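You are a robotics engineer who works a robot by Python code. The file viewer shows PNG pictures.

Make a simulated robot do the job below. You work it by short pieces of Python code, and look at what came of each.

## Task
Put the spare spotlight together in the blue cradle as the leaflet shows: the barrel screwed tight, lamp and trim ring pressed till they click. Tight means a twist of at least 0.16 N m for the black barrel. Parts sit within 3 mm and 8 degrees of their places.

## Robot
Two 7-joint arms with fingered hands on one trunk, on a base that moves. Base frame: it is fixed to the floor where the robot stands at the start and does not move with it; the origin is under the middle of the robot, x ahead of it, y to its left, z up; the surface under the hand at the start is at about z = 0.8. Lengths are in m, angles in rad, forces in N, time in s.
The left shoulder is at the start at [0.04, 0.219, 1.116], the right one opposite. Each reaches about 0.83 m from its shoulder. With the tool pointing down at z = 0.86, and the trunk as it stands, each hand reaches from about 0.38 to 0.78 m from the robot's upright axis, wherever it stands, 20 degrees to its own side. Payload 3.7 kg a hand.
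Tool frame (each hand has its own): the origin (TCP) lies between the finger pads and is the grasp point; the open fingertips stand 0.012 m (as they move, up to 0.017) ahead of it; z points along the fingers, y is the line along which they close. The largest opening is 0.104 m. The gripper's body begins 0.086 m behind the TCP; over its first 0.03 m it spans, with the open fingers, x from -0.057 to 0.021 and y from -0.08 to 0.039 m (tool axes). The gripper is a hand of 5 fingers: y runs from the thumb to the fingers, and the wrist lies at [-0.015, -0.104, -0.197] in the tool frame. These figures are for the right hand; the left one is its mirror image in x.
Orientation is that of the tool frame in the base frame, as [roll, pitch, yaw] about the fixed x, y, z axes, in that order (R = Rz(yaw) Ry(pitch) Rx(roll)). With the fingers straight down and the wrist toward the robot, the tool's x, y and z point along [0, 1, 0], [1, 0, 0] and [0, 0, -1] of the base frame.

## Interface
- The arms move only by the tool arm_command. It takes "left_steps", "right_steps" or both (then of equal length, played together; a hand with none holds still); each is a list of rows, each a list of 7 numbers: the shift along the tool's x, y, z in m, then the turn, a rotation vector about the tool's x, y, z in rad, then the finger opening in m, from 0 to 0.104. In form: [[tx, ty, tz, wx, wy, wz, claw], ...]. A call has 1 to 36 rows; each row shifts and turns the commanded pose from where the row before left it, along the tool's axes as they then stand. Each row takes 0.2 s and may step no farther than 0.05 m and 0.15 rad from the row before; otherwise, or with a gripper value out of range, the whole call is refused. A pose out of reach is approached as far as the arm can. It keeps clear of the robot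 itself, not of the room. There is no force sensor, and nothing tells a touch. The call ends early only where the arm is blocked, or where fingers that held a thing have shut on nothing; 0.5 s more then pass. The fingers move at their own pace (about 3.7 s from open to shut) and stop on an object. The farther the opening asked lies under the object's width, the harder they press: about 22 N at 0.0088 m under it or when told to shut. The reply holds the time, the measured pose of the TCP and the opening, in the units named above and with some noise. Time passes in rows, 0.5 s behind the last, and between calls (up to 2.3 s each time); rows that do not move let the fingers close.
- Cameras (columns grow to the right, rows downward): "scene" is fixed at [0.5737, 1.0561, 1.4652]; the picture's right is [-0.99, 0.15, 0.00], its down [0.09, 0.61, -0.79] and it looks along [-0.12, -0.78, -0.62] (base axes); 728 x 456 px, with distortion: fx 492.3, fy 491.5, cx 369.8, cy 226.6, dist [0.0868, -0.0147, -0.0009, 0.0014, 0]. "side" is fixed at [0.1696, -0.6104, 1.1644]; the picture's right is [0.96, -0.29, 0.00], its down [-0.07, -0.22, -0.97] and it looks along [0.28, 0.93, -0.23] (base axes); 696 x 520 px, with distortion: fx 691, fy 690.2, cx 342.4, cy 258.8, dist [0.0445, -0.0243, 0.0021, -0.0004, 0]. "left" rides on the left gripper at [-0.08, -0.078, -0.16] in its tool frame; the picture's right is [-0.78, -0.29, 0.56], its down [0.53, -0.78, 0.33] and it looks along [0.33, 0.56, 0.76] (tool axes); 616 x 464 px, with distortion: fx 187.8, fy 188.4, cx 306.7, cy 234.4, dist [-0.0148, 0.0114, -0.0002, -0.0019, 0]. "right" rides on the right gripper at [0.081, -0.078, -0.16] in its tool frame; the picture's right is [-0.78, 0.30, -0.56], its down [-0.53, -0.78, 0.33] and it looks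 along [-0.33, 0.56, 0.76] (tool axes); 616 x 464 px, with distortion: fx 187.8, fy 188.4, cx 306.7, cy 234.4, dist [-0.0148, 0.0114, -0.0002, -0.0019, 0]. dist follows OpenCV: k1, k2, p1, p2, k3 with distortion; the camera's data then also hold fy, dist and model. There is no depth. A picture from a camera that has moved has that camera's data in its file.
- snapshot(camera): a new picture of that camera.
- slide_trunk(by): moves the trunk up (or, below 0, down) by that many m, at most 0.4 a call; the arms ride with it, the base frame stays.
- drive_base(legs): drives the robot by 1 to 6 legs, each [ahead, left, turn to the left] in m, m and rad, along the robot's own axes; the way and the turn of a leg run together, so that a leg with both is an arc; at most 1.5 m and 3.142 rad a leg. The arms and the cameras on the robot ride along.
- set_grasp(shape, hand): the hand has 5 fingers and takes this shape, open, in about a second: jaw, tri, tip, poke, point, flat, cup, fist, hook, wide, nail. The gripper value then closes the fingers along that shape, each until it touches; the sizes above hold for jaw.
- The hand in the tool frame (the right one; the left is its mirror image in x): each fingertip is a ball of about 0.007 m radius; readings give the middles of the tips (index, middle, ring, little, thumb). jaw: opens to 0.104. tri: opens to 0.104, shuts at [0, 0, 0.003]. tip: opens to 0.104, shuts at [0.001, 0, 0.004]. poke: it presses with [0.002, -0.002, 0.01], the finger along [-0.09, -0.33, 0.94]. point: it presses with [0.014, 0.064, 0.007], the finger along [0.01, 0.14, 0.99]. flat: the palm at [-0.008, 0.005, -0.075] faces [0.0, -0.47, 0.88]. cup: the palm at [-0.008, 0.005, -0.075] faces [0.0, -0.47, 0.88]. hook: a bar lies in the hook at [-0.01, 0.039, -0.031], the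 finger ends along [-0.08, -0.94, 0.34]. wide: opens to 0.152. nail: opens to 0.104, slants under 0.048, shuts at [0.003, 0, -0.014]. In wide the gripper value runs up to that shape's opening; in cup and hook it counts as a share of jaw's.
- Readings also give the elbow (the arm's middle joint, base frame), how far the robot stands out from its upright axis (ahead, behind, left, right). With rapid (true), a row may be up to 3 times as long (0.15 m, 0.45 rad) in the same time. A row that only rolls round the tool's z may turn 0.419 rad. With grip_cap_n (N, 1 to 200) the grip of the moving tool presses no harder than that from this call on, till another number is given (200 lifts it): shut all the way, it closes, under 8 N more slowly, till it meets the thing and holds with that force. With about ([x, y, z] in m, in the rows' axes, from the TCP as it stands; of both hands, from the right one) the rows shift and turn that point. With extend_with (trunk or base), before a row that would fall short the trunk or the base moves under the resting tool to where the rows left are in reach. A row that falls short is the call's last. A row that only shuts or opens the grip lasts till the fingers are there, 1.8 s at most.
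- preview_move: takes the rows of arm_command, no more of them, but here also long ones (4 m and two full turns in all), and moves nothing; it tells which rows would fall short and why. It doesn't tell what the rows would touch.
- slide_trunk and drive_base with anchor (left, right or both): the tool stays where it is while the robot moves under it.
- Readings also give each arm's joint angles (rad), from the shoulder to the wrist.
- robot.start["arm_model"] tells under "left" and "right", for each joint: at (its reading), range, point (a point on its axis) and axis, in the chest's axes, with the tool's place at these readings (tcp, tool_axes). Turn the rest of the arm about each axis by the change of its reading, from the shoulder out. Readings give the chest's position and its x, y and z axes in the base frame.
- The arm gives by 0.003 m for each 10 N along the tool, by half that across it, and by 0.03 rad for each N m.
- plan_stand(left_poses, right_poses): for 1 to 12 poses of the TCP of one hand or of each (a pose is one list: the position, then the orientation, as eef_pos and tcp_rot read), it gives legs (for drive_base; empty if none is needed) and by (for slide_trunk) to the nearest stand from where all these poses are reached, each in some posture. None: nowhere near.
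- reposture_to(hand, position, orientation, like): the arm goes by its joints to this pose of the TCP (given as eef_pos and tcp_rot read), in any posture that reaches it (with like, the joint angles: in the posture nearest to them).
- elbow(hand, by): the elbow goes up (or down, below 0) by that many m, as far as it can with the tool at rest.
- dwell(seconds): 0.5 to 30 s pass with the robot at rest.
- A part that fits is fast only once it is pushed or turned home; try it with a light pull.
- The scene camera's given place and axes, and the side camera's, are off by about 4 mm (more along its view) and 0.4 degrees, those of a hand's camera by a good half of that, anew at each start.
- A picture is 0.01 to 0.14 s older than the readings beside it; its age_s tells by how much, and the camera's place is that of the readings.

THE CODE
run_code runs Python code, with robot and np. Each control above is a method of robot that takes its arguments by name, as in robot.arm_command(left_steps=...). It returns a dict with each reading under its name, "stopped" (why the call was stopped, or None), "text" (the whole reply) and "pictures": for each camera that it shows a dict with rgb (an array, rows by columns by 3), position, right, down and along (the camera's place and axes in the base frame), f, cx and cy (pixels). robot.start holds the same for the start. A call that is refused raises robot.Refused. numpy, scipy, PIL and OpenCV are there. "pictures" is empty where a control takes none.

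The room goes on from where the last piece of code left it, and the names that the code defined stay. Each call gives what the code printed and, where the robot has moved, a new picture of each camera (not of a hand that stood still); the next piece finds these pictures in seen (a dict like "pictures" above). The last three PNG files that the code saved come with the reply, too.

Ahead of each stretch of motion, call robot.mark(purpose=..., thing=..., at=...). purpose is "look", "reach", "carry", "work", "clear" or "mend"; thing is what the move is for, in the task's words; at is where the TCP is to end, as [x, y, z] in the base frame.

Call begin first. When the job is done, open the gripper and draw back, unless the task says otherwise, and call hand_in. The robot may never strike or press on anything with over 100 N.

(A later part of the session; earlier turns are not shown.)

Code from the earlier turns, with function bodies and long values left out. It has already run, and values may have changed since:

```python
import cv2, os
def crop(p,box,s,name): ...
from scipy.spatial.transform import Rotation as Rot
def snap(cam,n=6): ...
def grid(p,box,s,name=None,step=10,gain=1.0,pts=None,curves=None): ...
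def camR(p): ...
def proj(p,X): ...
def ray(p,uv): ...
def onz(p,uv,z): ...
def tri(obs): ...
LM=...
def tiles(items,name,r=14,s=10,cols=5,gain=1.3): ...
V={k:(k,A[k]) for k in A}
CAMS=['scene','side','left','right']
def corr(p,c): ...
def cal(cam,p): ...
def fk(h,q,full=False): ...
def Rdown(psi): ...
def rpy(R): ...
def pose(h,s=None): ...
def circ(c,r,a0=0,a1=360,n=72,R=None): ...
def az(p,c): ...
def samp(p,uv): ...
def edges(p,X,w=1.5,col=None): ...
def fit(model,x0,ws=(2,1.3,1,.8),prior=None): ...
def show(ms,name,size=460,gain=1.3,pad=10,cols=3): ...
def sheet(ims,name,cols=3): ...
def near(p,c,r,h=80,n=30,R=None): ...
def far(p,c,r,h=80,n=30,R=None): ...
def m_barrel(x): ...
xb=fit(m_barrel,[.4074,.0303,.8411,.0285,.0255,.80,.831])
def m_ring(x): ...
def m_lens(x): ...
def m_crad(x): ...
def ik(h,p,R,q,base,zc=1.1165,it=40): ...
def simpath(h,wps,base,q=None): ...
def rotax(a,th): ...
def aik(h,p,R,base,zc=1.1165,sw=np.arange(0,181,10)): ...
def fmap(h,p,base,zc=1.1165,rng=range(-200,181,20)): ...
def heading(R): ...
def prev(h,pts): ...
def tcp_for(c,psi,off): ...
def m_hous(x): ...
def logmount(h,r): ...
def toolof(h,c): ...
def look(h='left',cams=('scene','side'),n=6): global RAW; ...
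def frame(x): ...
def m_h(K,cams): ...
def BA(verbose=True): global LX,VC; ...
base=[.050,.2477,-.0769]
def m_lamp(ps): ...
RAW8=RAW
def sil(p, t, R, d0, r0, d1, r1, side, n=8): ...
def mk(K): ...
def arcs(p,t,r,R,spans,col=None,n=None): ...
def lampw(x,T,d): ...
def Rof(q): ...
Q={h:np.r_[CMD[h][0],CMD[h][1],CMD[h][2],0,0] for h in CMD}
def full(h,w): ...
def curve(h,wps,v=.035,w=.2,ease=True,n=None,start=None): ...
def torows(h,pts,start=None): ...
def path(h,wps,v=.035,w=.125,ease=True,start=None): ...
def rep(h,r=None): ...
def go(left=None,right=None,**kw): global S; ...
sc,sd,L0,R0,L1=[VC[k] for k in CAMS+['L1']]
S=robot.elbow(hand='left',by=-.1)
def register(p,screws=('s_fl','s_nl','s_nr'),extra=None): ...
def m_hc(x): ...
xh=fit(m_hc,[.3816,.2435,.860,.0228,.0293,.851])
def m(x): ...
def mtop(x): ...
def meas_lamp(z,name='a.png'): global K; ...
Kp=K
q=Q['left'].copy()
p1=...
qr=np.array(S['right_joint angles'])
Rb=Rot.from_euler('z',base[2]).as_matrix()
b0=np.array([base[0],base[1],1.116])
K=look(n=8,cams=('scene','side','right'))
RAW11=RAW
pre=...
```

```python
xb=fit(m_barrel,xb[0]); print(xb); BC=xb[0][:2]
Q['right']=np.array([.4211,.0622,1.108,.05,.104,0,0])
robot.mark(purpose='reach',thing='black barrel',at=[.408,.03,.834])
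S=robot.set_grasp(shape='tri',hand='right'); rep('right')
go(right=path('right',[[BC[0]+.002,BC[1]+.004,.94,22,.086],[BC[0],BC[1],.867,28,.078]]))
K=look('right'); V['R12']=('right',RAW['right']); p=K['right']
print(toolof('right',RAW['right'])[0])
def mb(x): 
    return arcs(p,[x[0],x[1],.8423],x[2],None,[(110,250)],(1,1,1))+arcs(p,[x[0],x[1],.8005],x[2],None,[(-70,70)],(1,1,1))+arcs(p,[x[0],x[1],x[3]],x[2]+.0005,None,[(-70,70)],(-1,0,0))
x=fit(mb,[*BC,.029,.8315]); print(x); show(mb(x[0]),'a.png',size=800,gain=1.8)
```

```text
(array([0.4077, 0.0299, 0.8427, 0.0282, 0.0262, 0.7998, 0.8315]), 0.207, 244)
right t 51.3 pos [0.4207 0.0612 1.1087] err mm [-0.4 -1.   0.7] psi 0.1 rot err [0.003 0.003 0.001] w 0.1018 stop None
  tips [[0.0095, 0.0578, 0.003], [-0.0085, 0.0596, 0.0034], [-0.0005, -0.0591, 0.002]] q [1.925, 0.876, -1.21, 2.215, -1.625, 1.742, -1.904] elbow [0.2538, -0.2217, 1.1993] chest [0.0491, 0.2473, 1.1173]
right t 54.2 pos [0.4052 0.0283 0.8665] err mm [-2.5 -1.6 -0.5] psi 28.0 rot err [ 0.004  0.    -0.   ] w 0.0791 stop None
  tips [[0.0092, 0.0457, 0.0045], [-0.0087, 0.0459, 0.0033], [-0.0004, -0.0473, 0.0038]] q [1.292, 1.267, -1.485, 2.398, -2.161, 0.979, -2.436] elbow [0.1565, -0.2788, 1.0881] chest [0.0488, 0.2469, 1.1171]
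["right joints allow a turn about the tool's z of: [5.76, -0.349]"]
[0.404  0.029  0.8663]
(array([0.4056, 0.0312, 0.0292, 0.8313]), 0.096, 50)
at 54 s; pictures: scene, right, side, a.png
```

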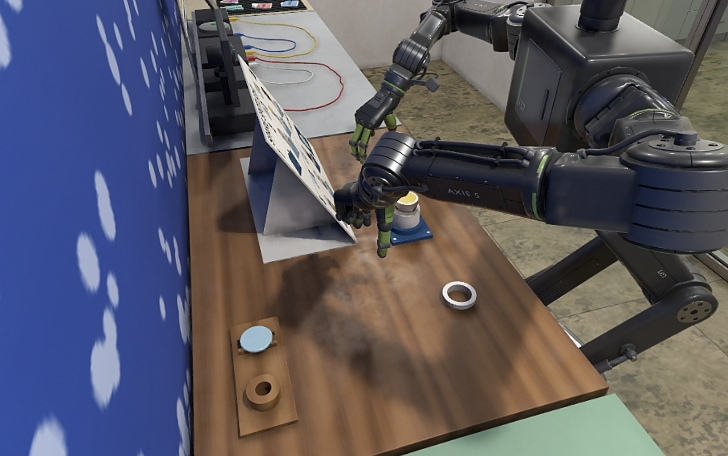

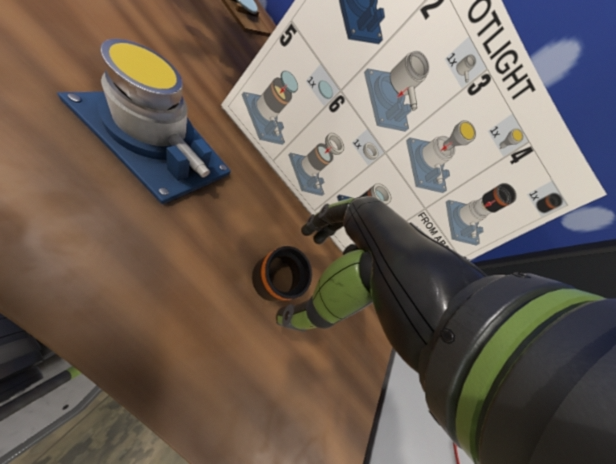

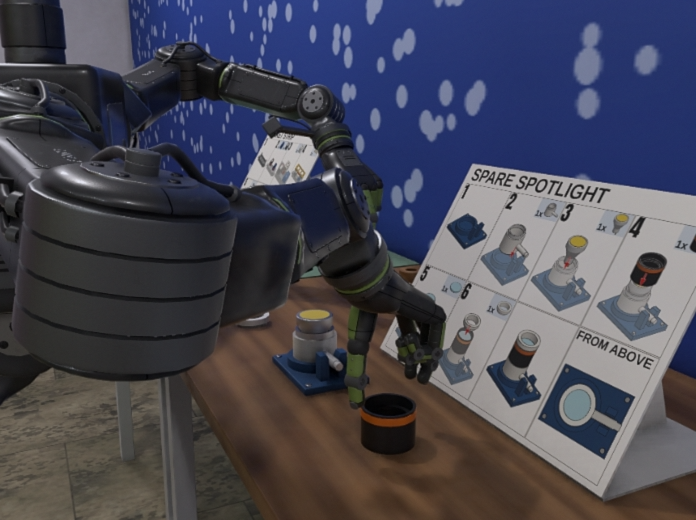

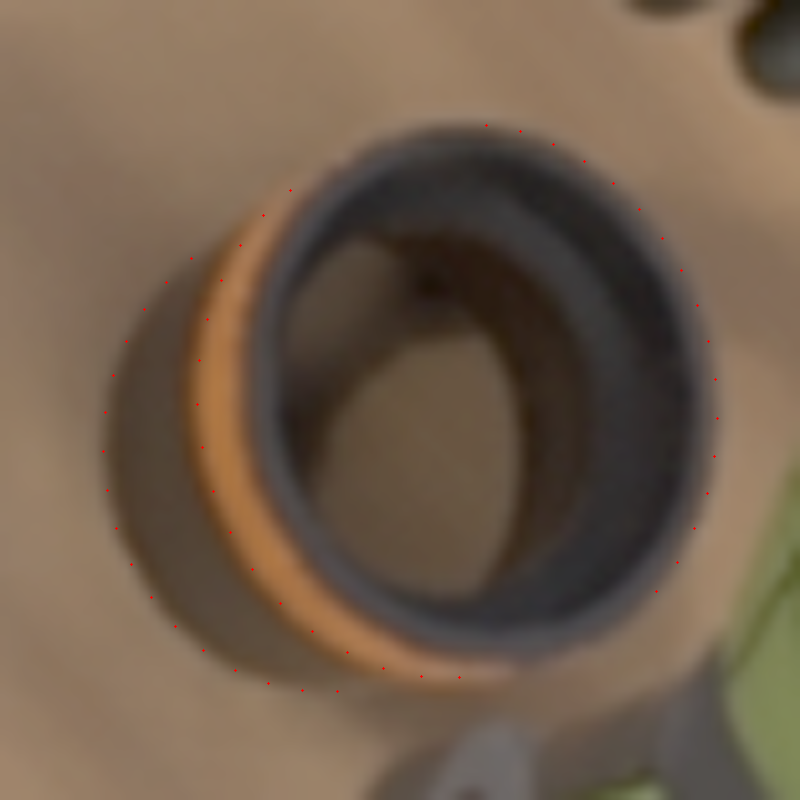

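```python
R12=p; c12=x[0][:2]
def ml(x): return arcs(R12,[*c12,x[0]],x[1],None,[(100,260)])+arcs(sd,[*BC,x[0]],x[1],None,[(130,220)])
it=[(k,p,proj(p,LX[k])[0]) for k in['s_nl','s_fr','s_nr','bl','tr']]
tiles(it,'a.png',cols=5,s=10)
i1=grid(p,(255,240,320,305),10,gain=2.2,curves=[proj(p,circ([*c12,.8315],.0262,n=36)),proj(p,circ([*c12,.8315],.022,n=36)),proj(p,circ([*c12,.8425],.0262,n=36))])
i2=grid(sd,(355,385,420,450),10,gain=2.6,curves=[proj(sd,far(sd,[*BC,.8315],.0262,n=16)),proj(sd,far(sd,[*BC,.8315],.022,n=16))])
sheet([i1,i2],'b.png')
q=Q['right'].copy(); q[:2]+=[.0023,.0017]; q[2]=.8345; q[4]=.072; q2=q.copy(); q2[4]=.042
go(right=np.vstack([path('right',[q],v=.012),[q2]]),grip_cap_n=14)
K=look('right'); K13=K; RAW13=RAW; p=K['right']; x=fit(mb,[*BC,.029,.8315]); print(x,toolof('right',RAW['right'])[0]); show(mb(x[0])+[(K['side'],circ([*BC,.8005],.029))],'c.png',size=600,gain=1.8,pad=25)
```

```text
right t 56.7 pos [0.4098 0.029  0.8373] err mm [-0.2 -2.6  2.8] psi 28.0 rot err [ 0.004  0.001 -0.   ] w 0.0506 stop None
  tips [[0.0092, 0.0308, 0.004], [-0.0096, 0.0316, 0.0042], [-0.0005, -0.0354, 0.0031]] q [1.211, 1.241, -1.52, 2.36, -2.274, 0.925, -2.409] elbow [0.1627, -0.2753, 1.0764] chest [0.0489, 0.2469, 1.1171]
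["right joints allow a turn about the tool's z of: [5.76, -0.349]"]
(array([0.4066, 0.0303, 0.0295, 0.8328]), 0.106, 41) [0.4083 0.029  0.8364]
at 57 s; pictures: scene, right, side, a.png, b.png, c.png
```

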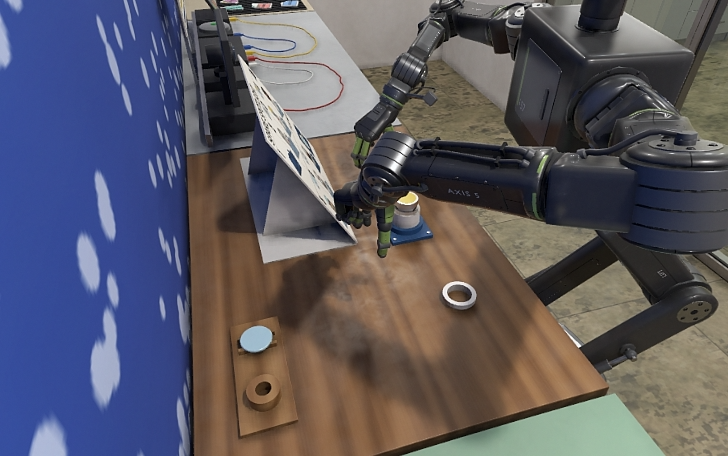

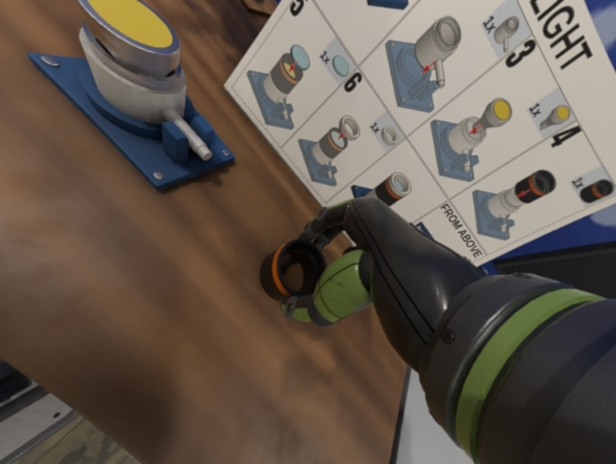

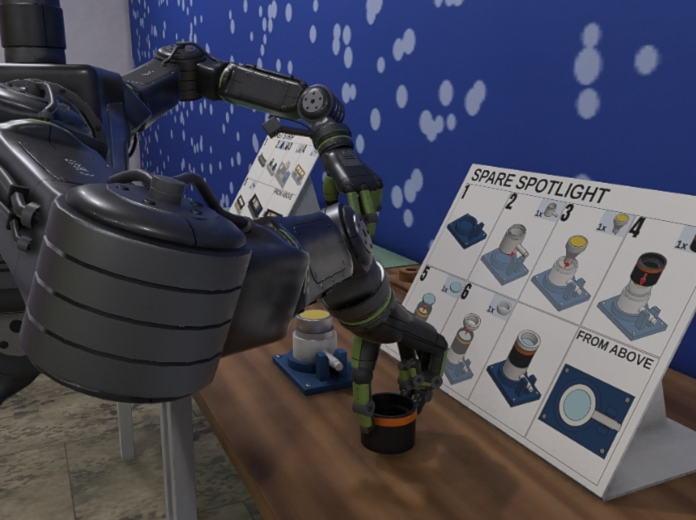

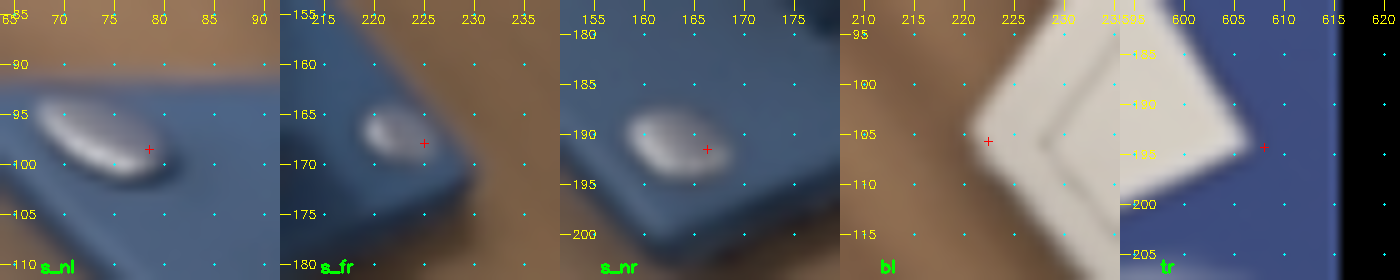

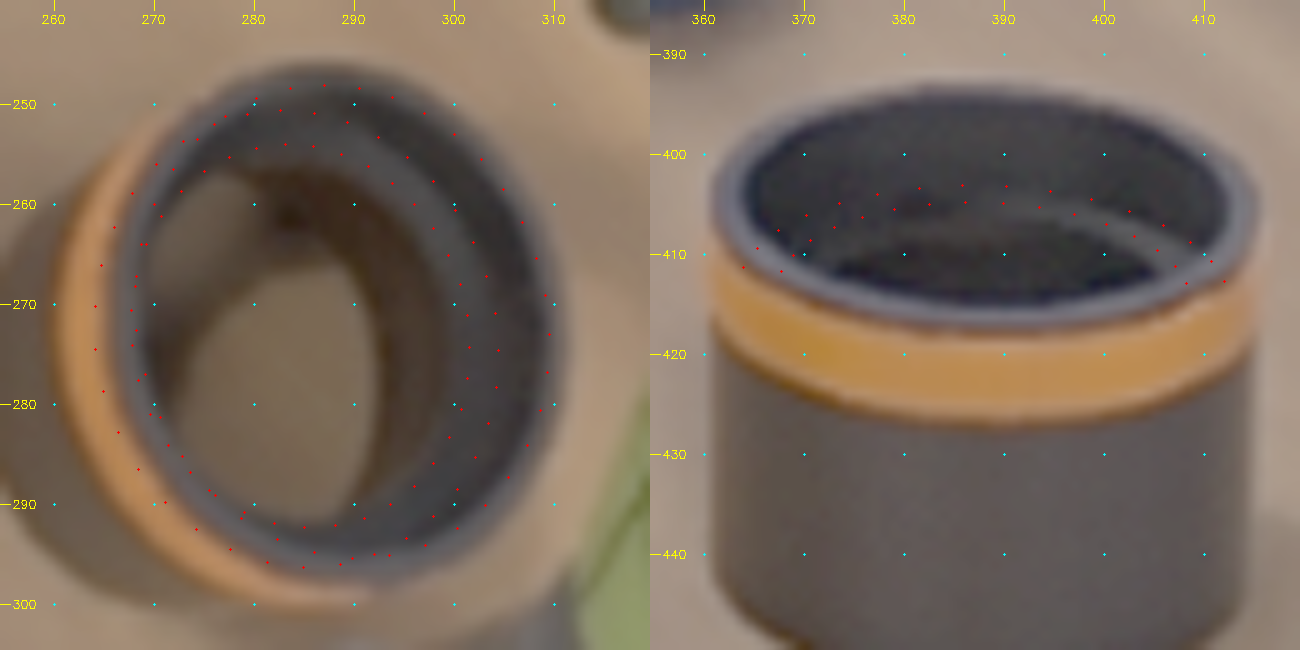

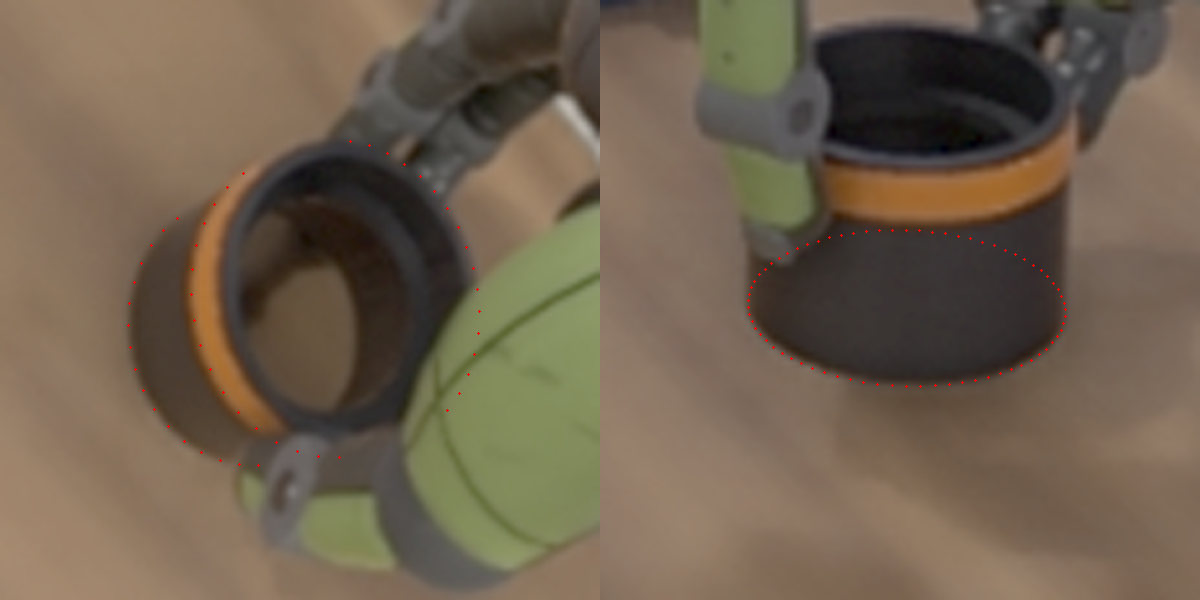

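```python
for k,uv in {'s_nl':(73.6,97.3),'s_fr':(222.7,167.2),'s_nr':(163.4,191.0),'bl':(220.0,105.0),'tr':(606.8,194.5)}.items(): LM[k]['R12']=uv
LM['barrel']['R12']=tuple(proj(R12,[*c12,.8423])[0])
BA(False); sc,sd,L0,R0,L1=[VC[k] for k in CAMS+['L1']]
xh=fit(m_hc,xh[0]); print(xh,(LX['h1']+LX['h2'])/2); HC=xh[0][:2]
robot.mark(purpose='carry',thing='black barrel',at=[.382,.243,.895])
q=Q['right']
go(right=path('right',[[q[0],q[1]+.003,.865,29,.042],[.398,.12,.93,42,.042],[.385,.22,.938,55,.042],[HC[0]+.0015,HC[1],.922,58,.042]],v=.03))
```

```text
scene [-0.002   0.0033  0.0068  0.0033  0.0041 -0.0047]
side [ 0.0001 -0.0026 -0.0011  0.002   0.0049 -0.0042]
left [ 0.0002 -0.0012  0.0008  0.0041  0.0014 -0.0014]
right [ 0.0017  0.0011  0.002   0.0026 -0.0036 -0.0019]
(array([0.3814, 0.243 , 0.8592, 0.0225, 0.0301, 0.8513]), 0.193, 188) [0.3815 0.2428 0.8266]
right t 60.0 pos [0.3818 0.2421 0.9243] err mm [-1.1 -0.9  2.3] psi 57.9 rot err [ 0.007  0.    -0.002] w 0.0506 stop None
  tips [[0.0092, 0.0308, 0.004], [-0.0096, 0.0295, 0.0035], [-0.0005, -0.0354, 0.0031]] q [1.475, 0.567, -1.459, 2.288, -1.995, 1.147, -2.442] elbow [0.3367, -0.1518, 1.0951] chest [0.0507, 0.2483, 1.1163]
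["right joints allow a turn about the tool's z of: [6.283, -0.349]"]
at 60 s; pictures: scene, right, side
```

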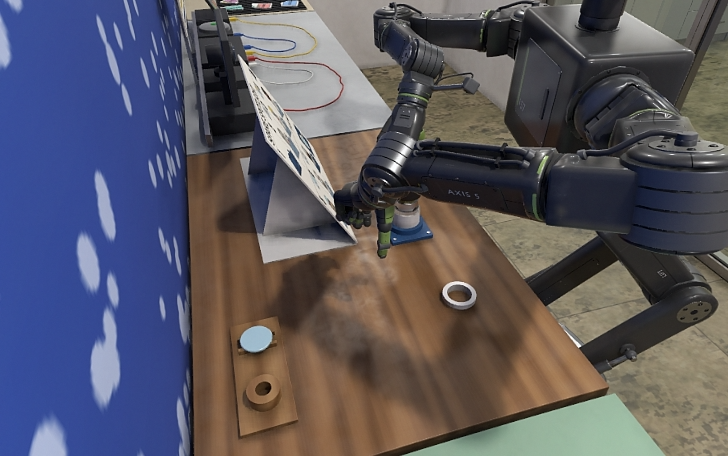

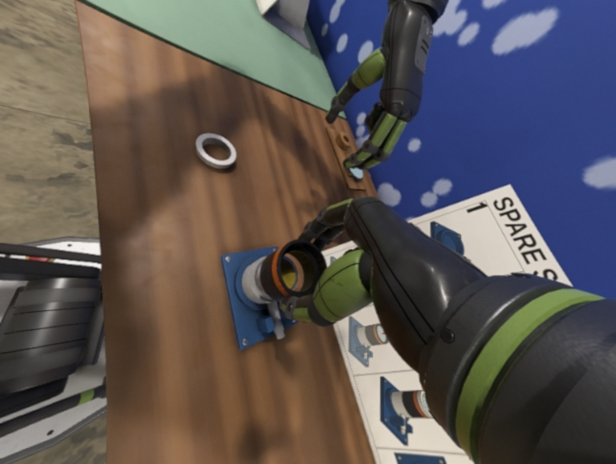

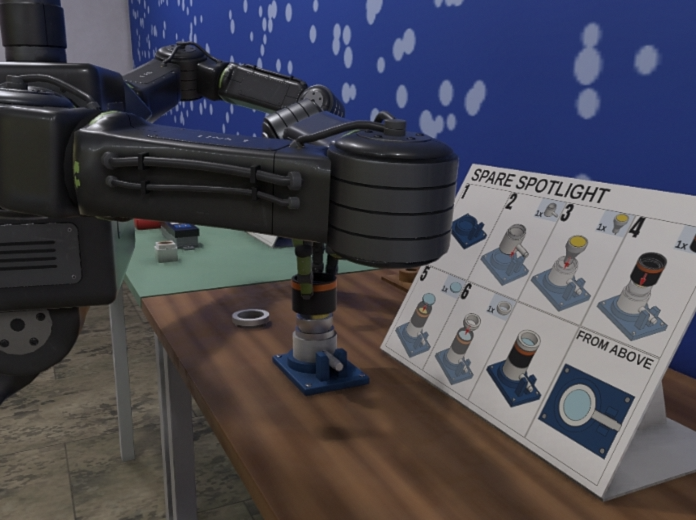

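```python
ex=lambda p:arcs(p,[*HC,.822],.0301,None,[(-60,60)],(-1,0,.3))
L11,_=register(cal('left',RAW11['left']),('s_fl','s_nl','s_fr'))
R11,_=register(cal('right',RAW11['right']),('s_fl','s_nl','s_fr','s_nr'))
xp=fit(m_lamp([L11,R11,VC['R12'],cal('side',RAW11['side'])]),[*HC,.879,.02]); print('lamp',xp); LC=xp[0][:3]
def lookb():
    global K
    K=look('right',cams=('scene','side','left'),n=8)
    K['left'],_=register(K['left'],('s_fl','s_nl'),ex); K['right'],_=register(K['right'],('s_nl','s_nr'),ex)
lookb()
def mbar(x):
    R=frame(x); b=x[:3]; t=b+R[:,2]*.042; o_=b+R[:,2]*x[6]; r=x[5]; o=[]
    p=K['right']; o+=arcs(p,b,r,R,[(-75,75)],(1,1,1))+arcs(p,o_,r+.0006,R,[(-70,35)],(-1,0,.5))+arcs(p,t,r,R,[(-150,-100)],(1,1,1))
    p=K['side']; o+=arcs(p,b,r,R,[(-75,75)],(1,1,1))+arcs(p,o_,r+.0006,R,[(10,75)],(-1,0,.5))+[(p,sil(p,t,R,.013,r,.04,r,s)) for s in(-1,1)]
    p=K['left']; o+=arcs(p,b,r,R,[(-75,75)],(1,1,1))+arcs(p,o_,r+.0006,R,[(10,75)],(-1,0,.5))+[(p,sil(p,t,R,.016,r,.04,r,s)) for s in(-1,1)]
    return o
x=fit(mbar,[*HC,.888,0,0,.029,.0312],prior=[.01,.01,.01,.05,.05,.001,.001]); print(x); XB=x[0]
show(mbar(x[0]),'a.png',size=700,cols=2,pad=18,gain=1.6)
```

```text
reg (array([-0.0007,  0.0001, -0.0009,  0.    ,  0.0004,  0.0003]), 0.218, 76)
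reg (array([ 0.0011, -0.0011, -0.0003, -0.001 , -0.0002, -0.0003]), 0.312, 101)
lamp (array([0.3805, 0.2433, 0.8787, 0.0199]), 0.202, 160)
reg (array([-0.0016,  0.0018, -0.0001,  0.0004,  0.0005, -0.0003]), 0.3, 69)
reg (array([-0.0002,  0.0005,  0.0003,  0.0002, -0.    , -0.0004]), 0.201, 69)
(array([ 0.38  ,  0.2402,  0.8884, -0.0029,  0.0049,  0.0295,  0.0316]), 0.104, 116)
at 60 s; pictures: a.png
```

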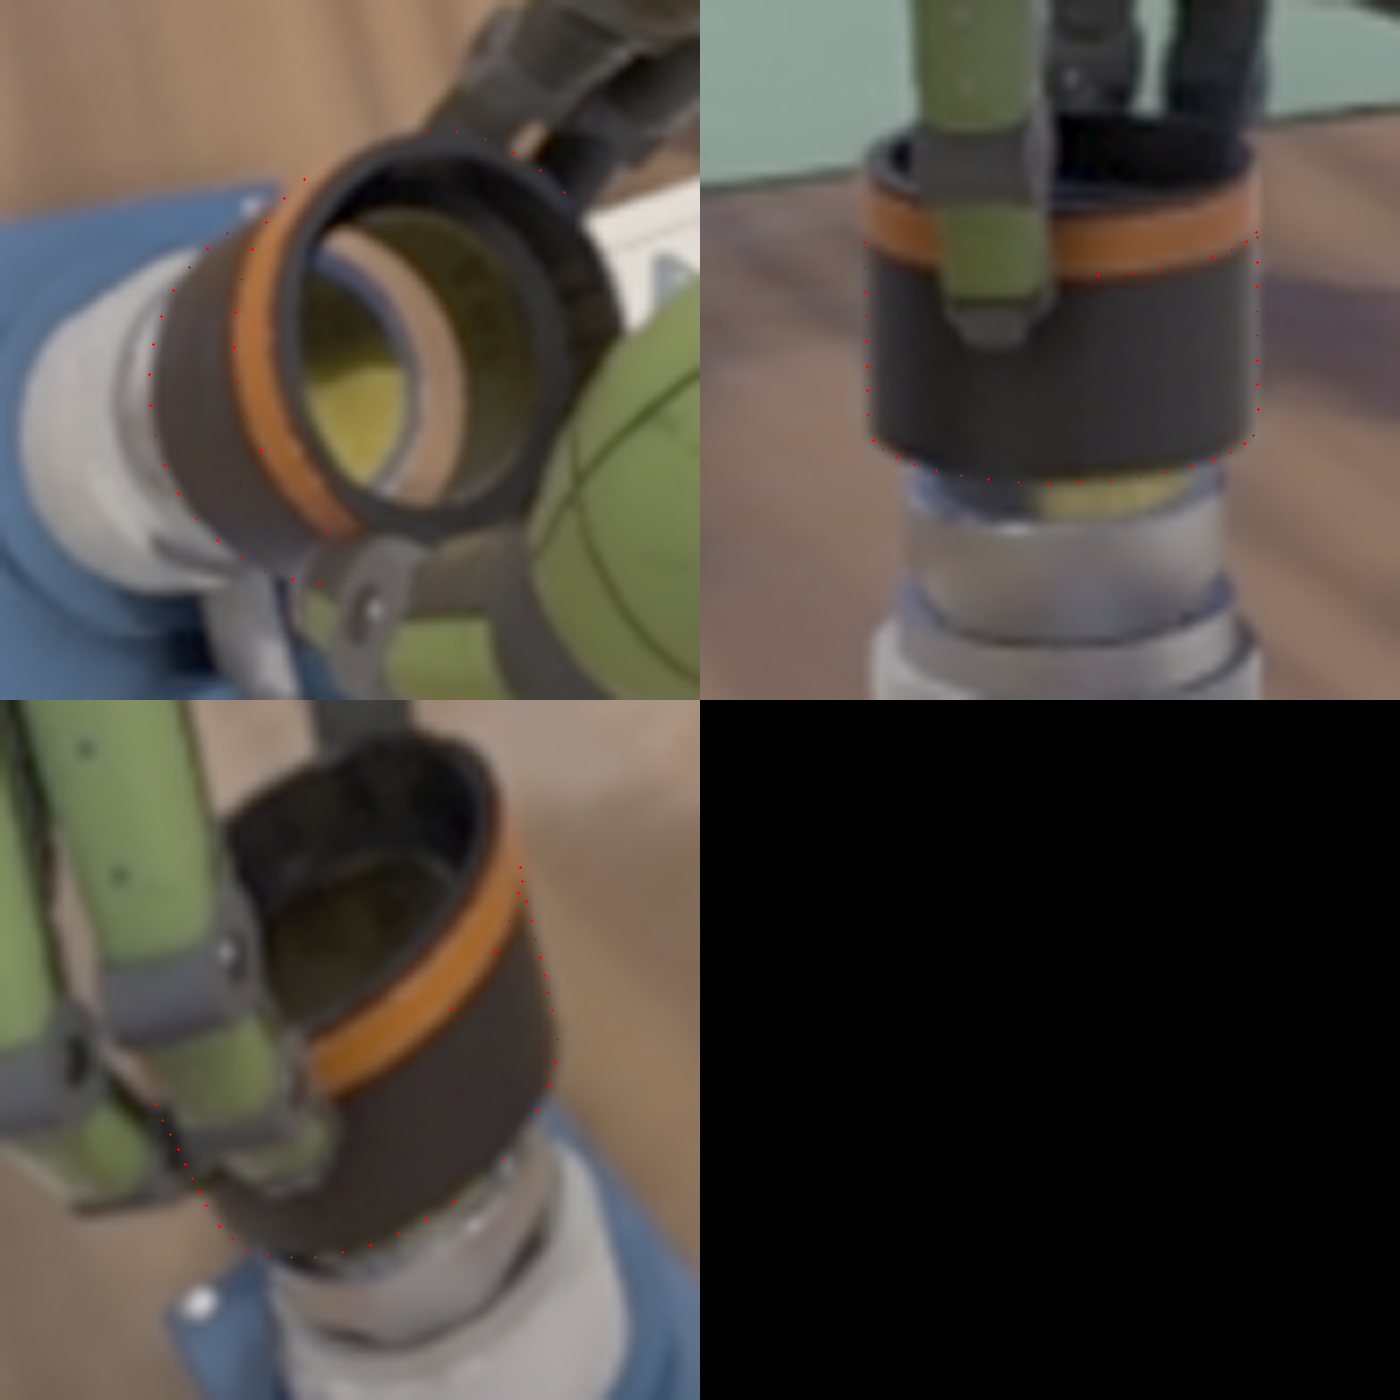

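```python
HC=np.array([.3809,.2432])
q=Q['right'].copy(); q[:3]+=[.0009,.003,-.0065]
go(right=path('right',[q],v=.003))
lookb(); x=fit(mbar,[*HC,.882,0,0,.0295,.0316],prior=[.01,.01,.01,.02,.02,.0003,.0003]); print(x); XB=x[0]
show(mbar(x[0]),'a.png',pad=18,gain=1.6)
```

```text
right t 61.1 pos [0.3822 0.2453 0.9181] err mm [-1.6 -0.7  2.6] psi 57.9 rot err [ 0.008  0.002 -0.002] w 0.0506 stop None
  tips [[0.0092, 0.0308, 0.004], [-0.0096, 0.0295, 0.0035], [-0.0005, -0.0354, 0.0031]] q [1.461, 0.557, -1.471, 2.278, -2.016, 1.14, -2.44] elbow [0.3368, -0.1455, 1.0902] chest [0.0507, 0.2483, 1.1163]
["right joints allow a turn about the tool's z of: [6.283, -0.349]"]
reg (array([-0.0014,  0.0018, -0.    ,  0.0004,  0.0006, -0.0003]), 0.3, 69)
reg (array([ 0.0002,  0.0003, -0.0004,  0.0002, -0.0001,  0.0001]), 0.202, 69)
(array([ 0.3808,  0.2431,  0.8816, -0.0022,  0.0029,  0.029 ,  0.0316]), 0.118, 121)
at 61 s; pictures: scene, right, side, a.png
```

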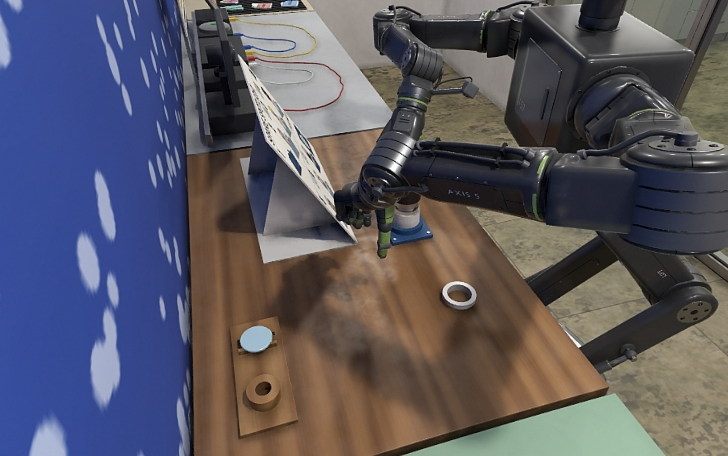

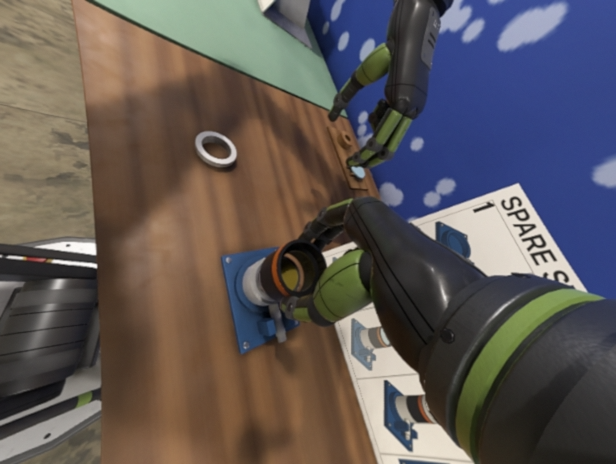

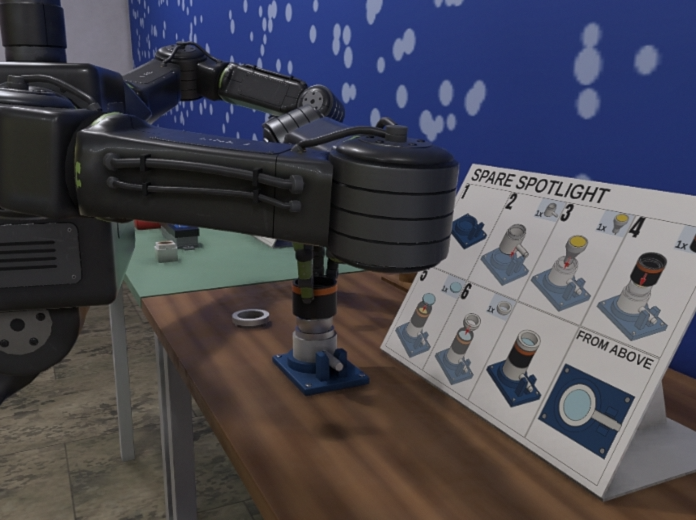

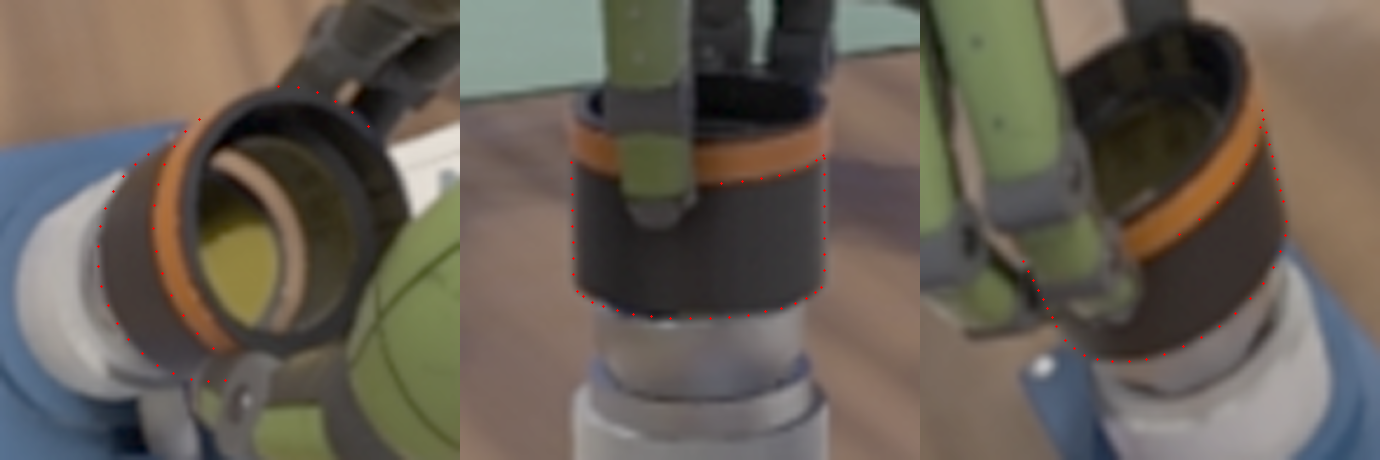

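```python
def measb(z,name='a.png'):
    global XB
    lookb(); x=fit(mbar,[*HC,z,0,0,.0292,.0316],prior=[.01,.01,.01,.02,.02,.0003,.0003]); print(x,'tcp',toolof('right',K['right'])[0]); XB=x[0]
    show(mbar(x[0]),name,pad=18,gain=1.6)
q=Q['right'].copy(); q[2]-=.019
go(right=path('right',[q],v=.004)); measb(pose('right')[0][2]-.0362)
if XB[2]<.865 and np.linalg.norm(XB[:2]-HC)<.002:
    q=Q['right'].copy(); q[:2]+=.7*(HC+[.0002,0]-XB[:2]); q[2]-=.0015; q2=q.copy(); q2[2]-=.0055
    go(right=path('right',[q,q2],v=.002)); measb(pose('right')[0][2]-.0362,'b.png')
```

```text
right t 62.6 pos [0.3833 0.2444 0.8994] err mm [-0.5 -1.6  2.9] psi 57.9 rot err [ 0.007  0.    -0.002] w 0.0506 stop None
  tips [[0.0092, 0.0308, 0.004], [-0.0096, 0.0295, 0.0035], [-0.0005, -0.0354, 0.0031]] q [1.421, 0.562, -1.503, 2.274, -2.075, 1.119, -2.442] elbow [0.3373, -0.1466, 1.0758] chest [0.0507, 0.2484, 1.1163]
["right joints allow a turn about the tool's z of: [5.76, -0.349]"]
reg (array([-0.0015,  0.002 , -0.0001,  0.0004,  0.0005, -0.0002]), 0.298, 69)
reg (array([-0.    ,  0.0001, -0.0002, -0.    ,  0.0001,  0.    ]), 0.196, 69)
(array([ 0.3813,  0.2424,  0.863 , -0.0018,  0.0033,  0.029 ,  0.0317]), 0.104, 115) tcp [0.3862 0.2423 0.8984]
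right t 63.9 pos [0.3824 0.246  0.8932] err mm [-1.3 -0.5  3.7] psi 57.9 rot err [ 0.007  0.    -0.002] w 0.0503 stop None
  tips [[0.0092, 0.0308, 0.004], [-0.0096, 0.0295, 0.0035], [0.0008, -0.0357, 0.0035]] q [1.407, 0.557, -1.511, 2.272, -2.096, 1.115, -2.438] elbow [0.3365, -0.1461, 1.0762] chest [0.0504, 0.2484, 1.1163]
["right joints allow a turn about the tool's z of: [5.76, -0.349]"]
reg (array([-0.0014,  0.0018, -0.0001,  0.0003,  0.0006, -0.0004]), 0.299, 69)
reg (array([ 0.0001,  0.    ,  0.0002,  0.    , -0.0005, -0.0012]), 0.205, 67)
(array([ 0.3805,  0.244 ,  0.8584, -0.0031, -0.004 ,  0.029 ,  0.0316]), 0.127, 113) tcp [0.3855 0.2437 0.8933]
at 64 s; pictures: scene, right, side, a.png, b.png
```

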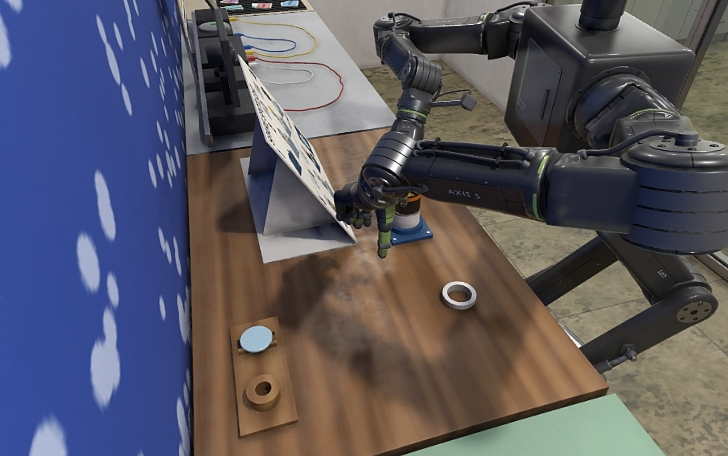

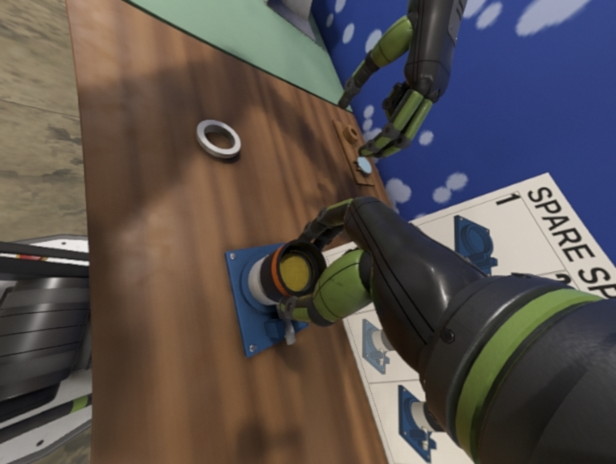

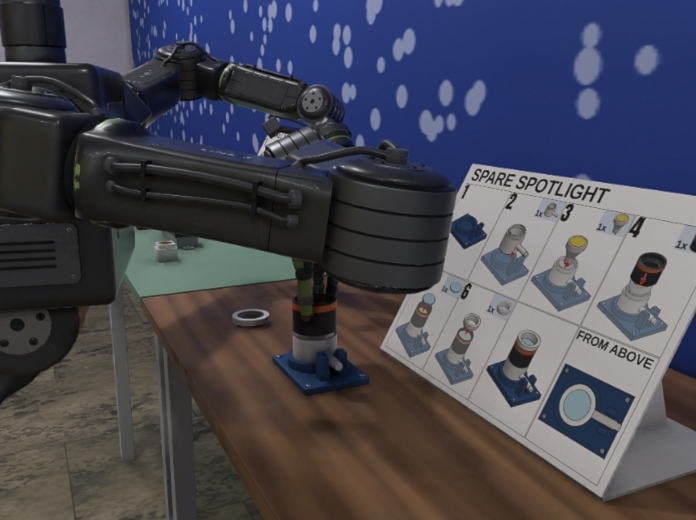

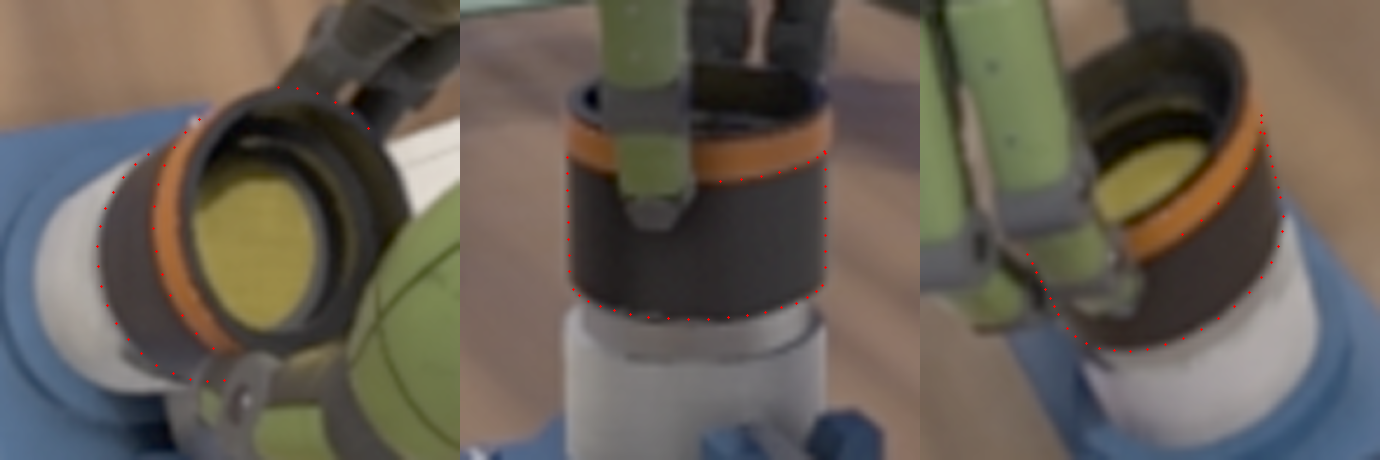

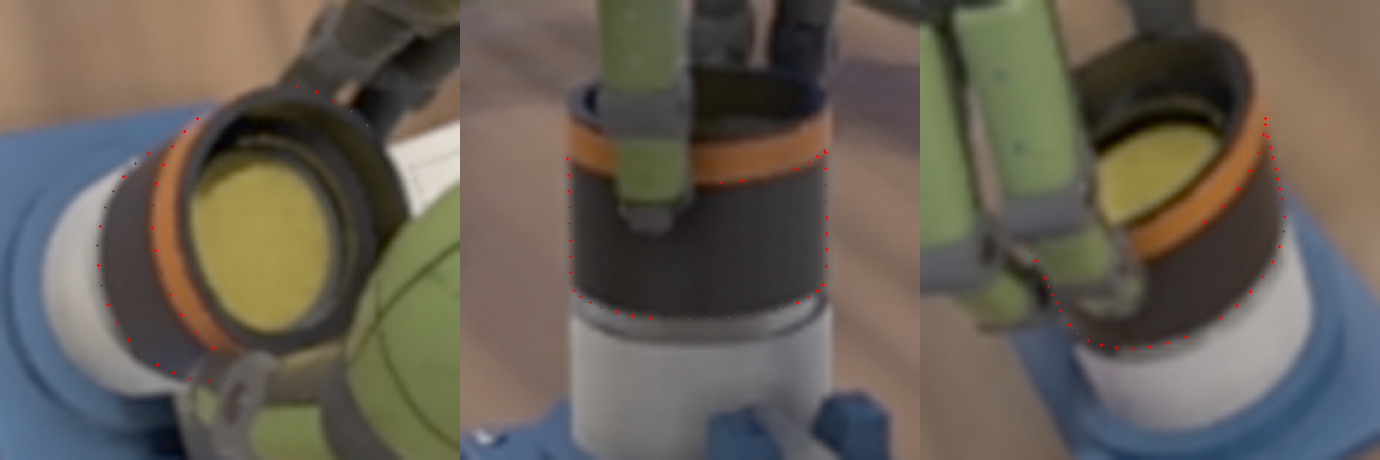

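```python
robot.mark(purpose='work',thing='black barrel',at=[.382,.243,.888])
ERR=np.array([.0011,.0009]); OFF=np.array([.0003,-.0022,0])
def stroke(psi1,z1,w,step=8.2):
    q0=Q['right']; n=int(np.ceil(abs(psi1-q0[3])/step)); o=[]
    for s in np.linspace(0,1,n+1)[1:]:
        psi=q0[3]+(psi1-q0[3])*s; o.append([*(HC+ERR-(Rdown(psi)@OFF)[:2]),q0[2]+(z1-q0[2])*s,psi,w,0,0])
    return np.array(o)
def gapshot(name='a.png',others=()):
    global K
    K=look('right',cams=('scene','side'),n=6); SH.append(K)
    ims=[cv2.resize(grid(k['side'],(280,285,360,380),6,gain=1.5),(460,546)) for k in SH[-3:]]
    ims+=[np.zeros_like(ims[0])]*(3-len(ims))
    ims+=[cv2.resize(grid(k['right'],(240,220,340,338),5,gain=1.6),(460,546)) for k in SH[-3:]]
    sheet(ims,name)
    p=K['side']
    x=fit(lambda x:arcs(p,[*HC,x[0]],.029,None,[(-60,60)],(1,1,1)),[pose('right')[0][2]-DZ]); print('barrel bottom z',x)
DZ=.0355; SH=[]; gapshot()
go(right=stroke(-40,Q['right'][2]-.0012,.042)); gapshot()
```

```text
barrel bottom z (array([0.8587]), 0.114, 15)
right t 66.8 pos [0.3814 0.2409 0.8919] err mm [-2.1 -1.6  3.6] psi -39.9 rot err [0.005 0.    0.001] w 0.05 stop None
  tips [[0.0091, 0.0304, 0.0036], [-0.009, 0.0288, 0.0044], [0.0002, -0.0368, 0.0031]] q [1.772, -0.024, -1.798, 2.068, -1.789, 1.85, -0.459] elbow [0.3834, 0.0271, 1.1745] chest [0.0503, 0.2488, 1.1165]
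["right joints allow a turn about the tool's z of: [4.014, -1.92]"]
barrel bottom z (array([0.8583]), 0.101, 15)
at 67 s; pictures: scene, right, side, a.png
```

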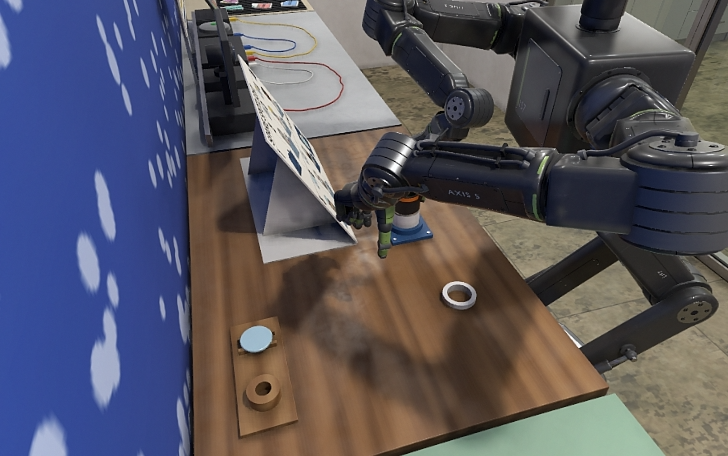

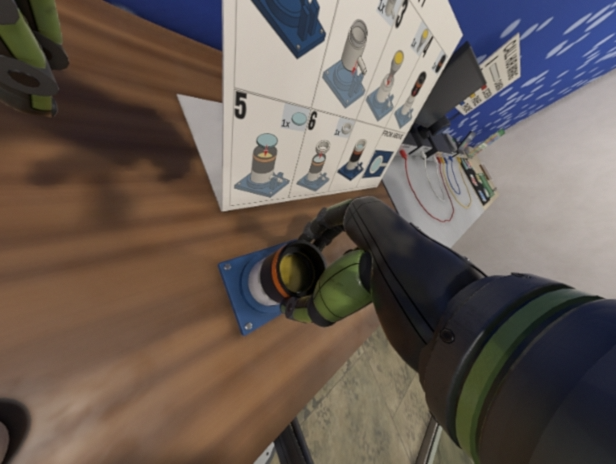

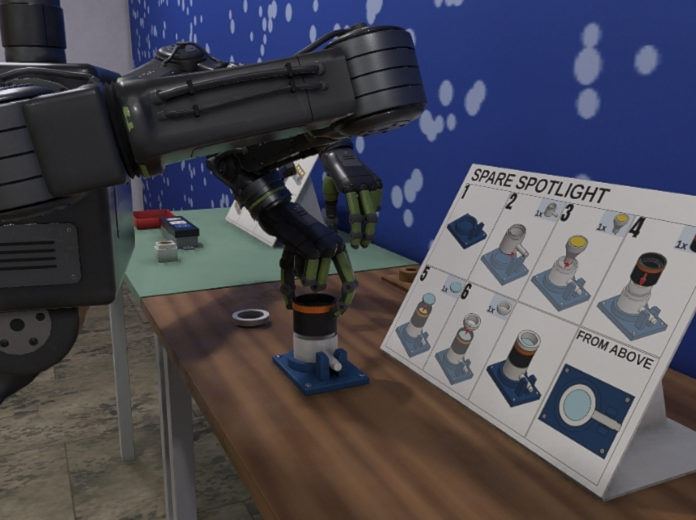

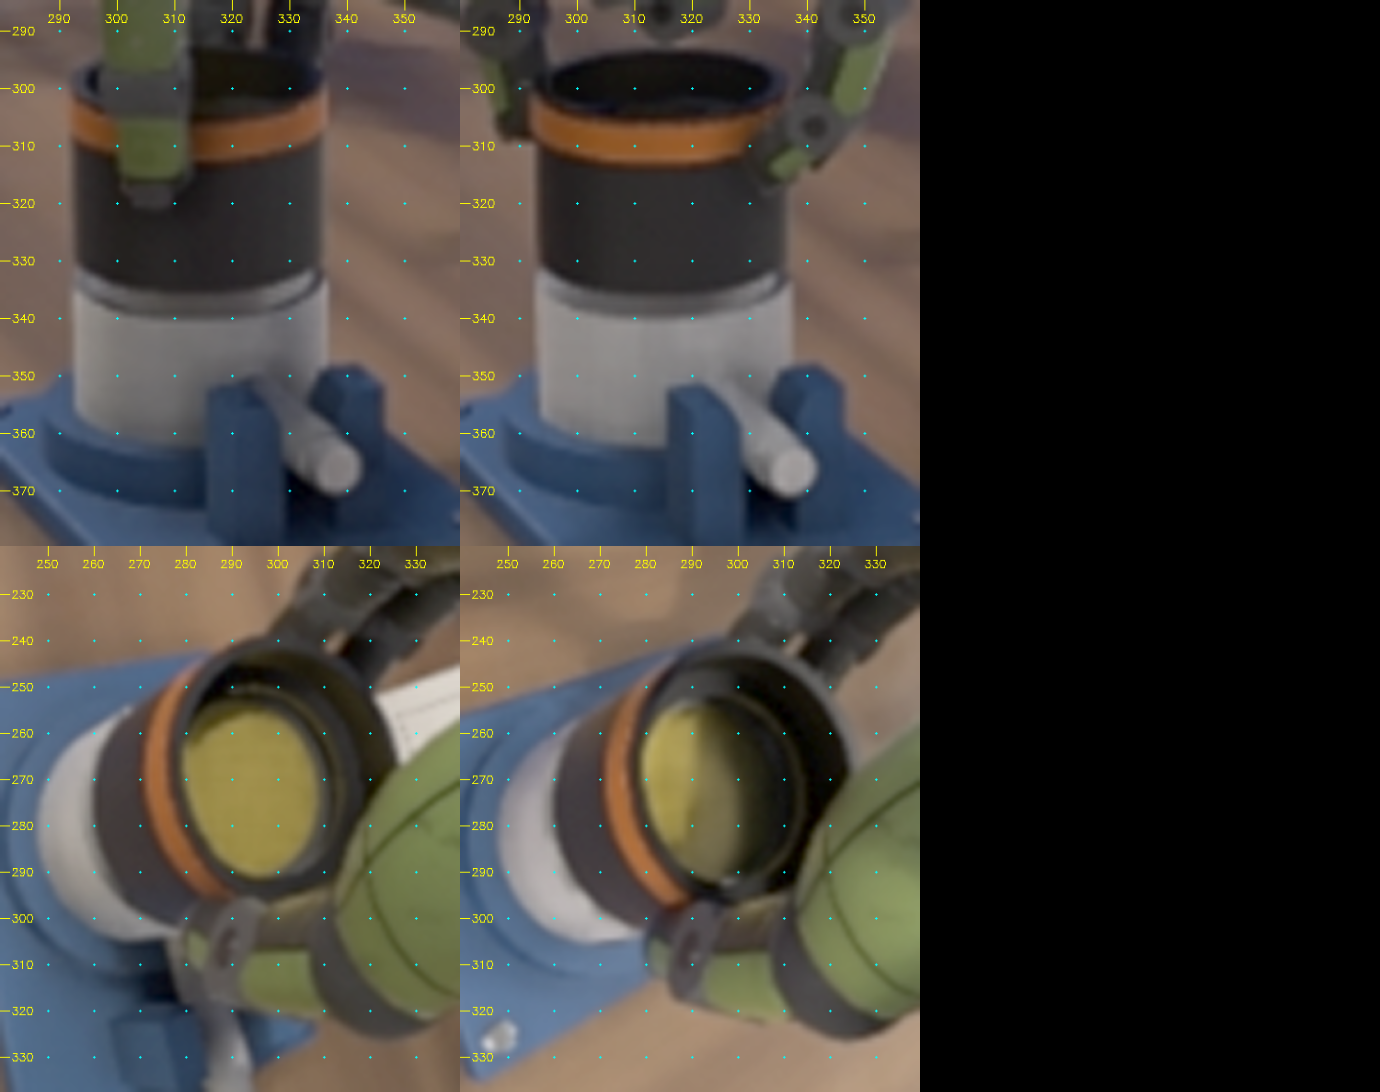

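```python
L6=cal(*V_L6); L7=cal(*V_L7); L8=cal('left',RAW8['left'])
def m_lens(ps):
    def f(x):
        o=[]
        for p in ps: o+=arcs(p,[x[0],x[1],x[2]],x[3],None,[(100,260)],(0,0,-1))+arcs(p,[x[0],x[1],x[2]-x[4]],x[3],None,[(-80,80)],(0,0,-1))
        return o
    return f
ml=m_lens([sc,L0,R0,L1,L6,L7,L8,L11]); xn=fit(ml,[.683,.5146,.824,.025,.003]); print(xn); NC=xn[0][:2]
for p in(sc,L6,L7,L8): print(fit(m_lens([p]),xn[0],prior=[1,1,1e-5,1,1])[0])
def ortho(p,c,z,half=.06,n=600,gain=1.5):
    gx,gy=np.meshgrid(np.linspace(half,-half,n),np.linspace(half,-half,n)); pts=np.stack([c[0]+gy,c[1]+gx,0*gx+z],-1)
    uv=proj(p,pts.reshape(-1,3)).reshape(n,n,2).astype(np.float32); im=cv2.remap(p['rgb'],uv[...,0],uv[...,1],cv2.INTER_CUBIC)
    return (255*(im/255.)**(1/gain)).astype(np.uint8)
ims=[]
for p in(sc,L7,L1,L11):
    im=ortho(p,NC,.820)
    for t in([-.0088,.030],[.0088,.030],[0,-.031]):
        d=Rdown(-62)@[*t,0]; cv2.circle(im,(int(300-d[1]*5000),int(300-d[0]*5000)),35,(255,0,0),1)
    ims.append(im)
sheet(ims,'a.png',2)
for psi in(-62,-70): prev('left',np.vstack([path('left',[[.62,.50,.92,psi,.066],[*NC,.86,psi,.066]]),[[*NC,.824,psi,.066,0,0]]]))
```

```text
(array([0.6836, 0.5144, 0.8232, 0.0254, 0.0021]), 0.213, 310)
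[0.6828 0.5138 0.8232 0.0249 0.0034]
[0.6843 0.5143 0.8232 0.0252 0.0041]
[0.6837 0.5126 0.8232 0.0253 0.0033]
[0.6845 0.5146 0.8232 0.0253 0.0034]
left hand would fall short: row 7, 8, 9, 10 (row 7: joint 1, 5 at its end (1 is at the shoulder); short by 0.005 m and 0.0 rad; another posture of the arm reaches the last pose; with extend_with the robot looks for a place from which the rows are in reach)
left fingertips at the last pose, as now bent (base frame): [[0.694, 0.474, 0.821], [0.709, 0.482, 0.821], [0.703, 0.532, 0.88], [0.712, 0.538, 0.887], [0.665, 0.55, 0.822]]
left hand would fall short: row 7, 8, 9, 10 (row 7: joint 1, 5 at its end (1 is at the shoulder); short by 0.019 m and 0.0 rad; another posture of the arm reaches the last pose; with extend_with the robot looks for a place from which the rows are in reach)
left fingertips at the last pose, as now bent (base frame): [[0.689, 0.473, 0.821], [0.705, 0.479, 0.821], [0.705, 0.529, 0.88], [0.715, 0.534, 0.887], [0.67, 0.552, 0.822]]
at 67 s; pictures: scene, side, a.png
```

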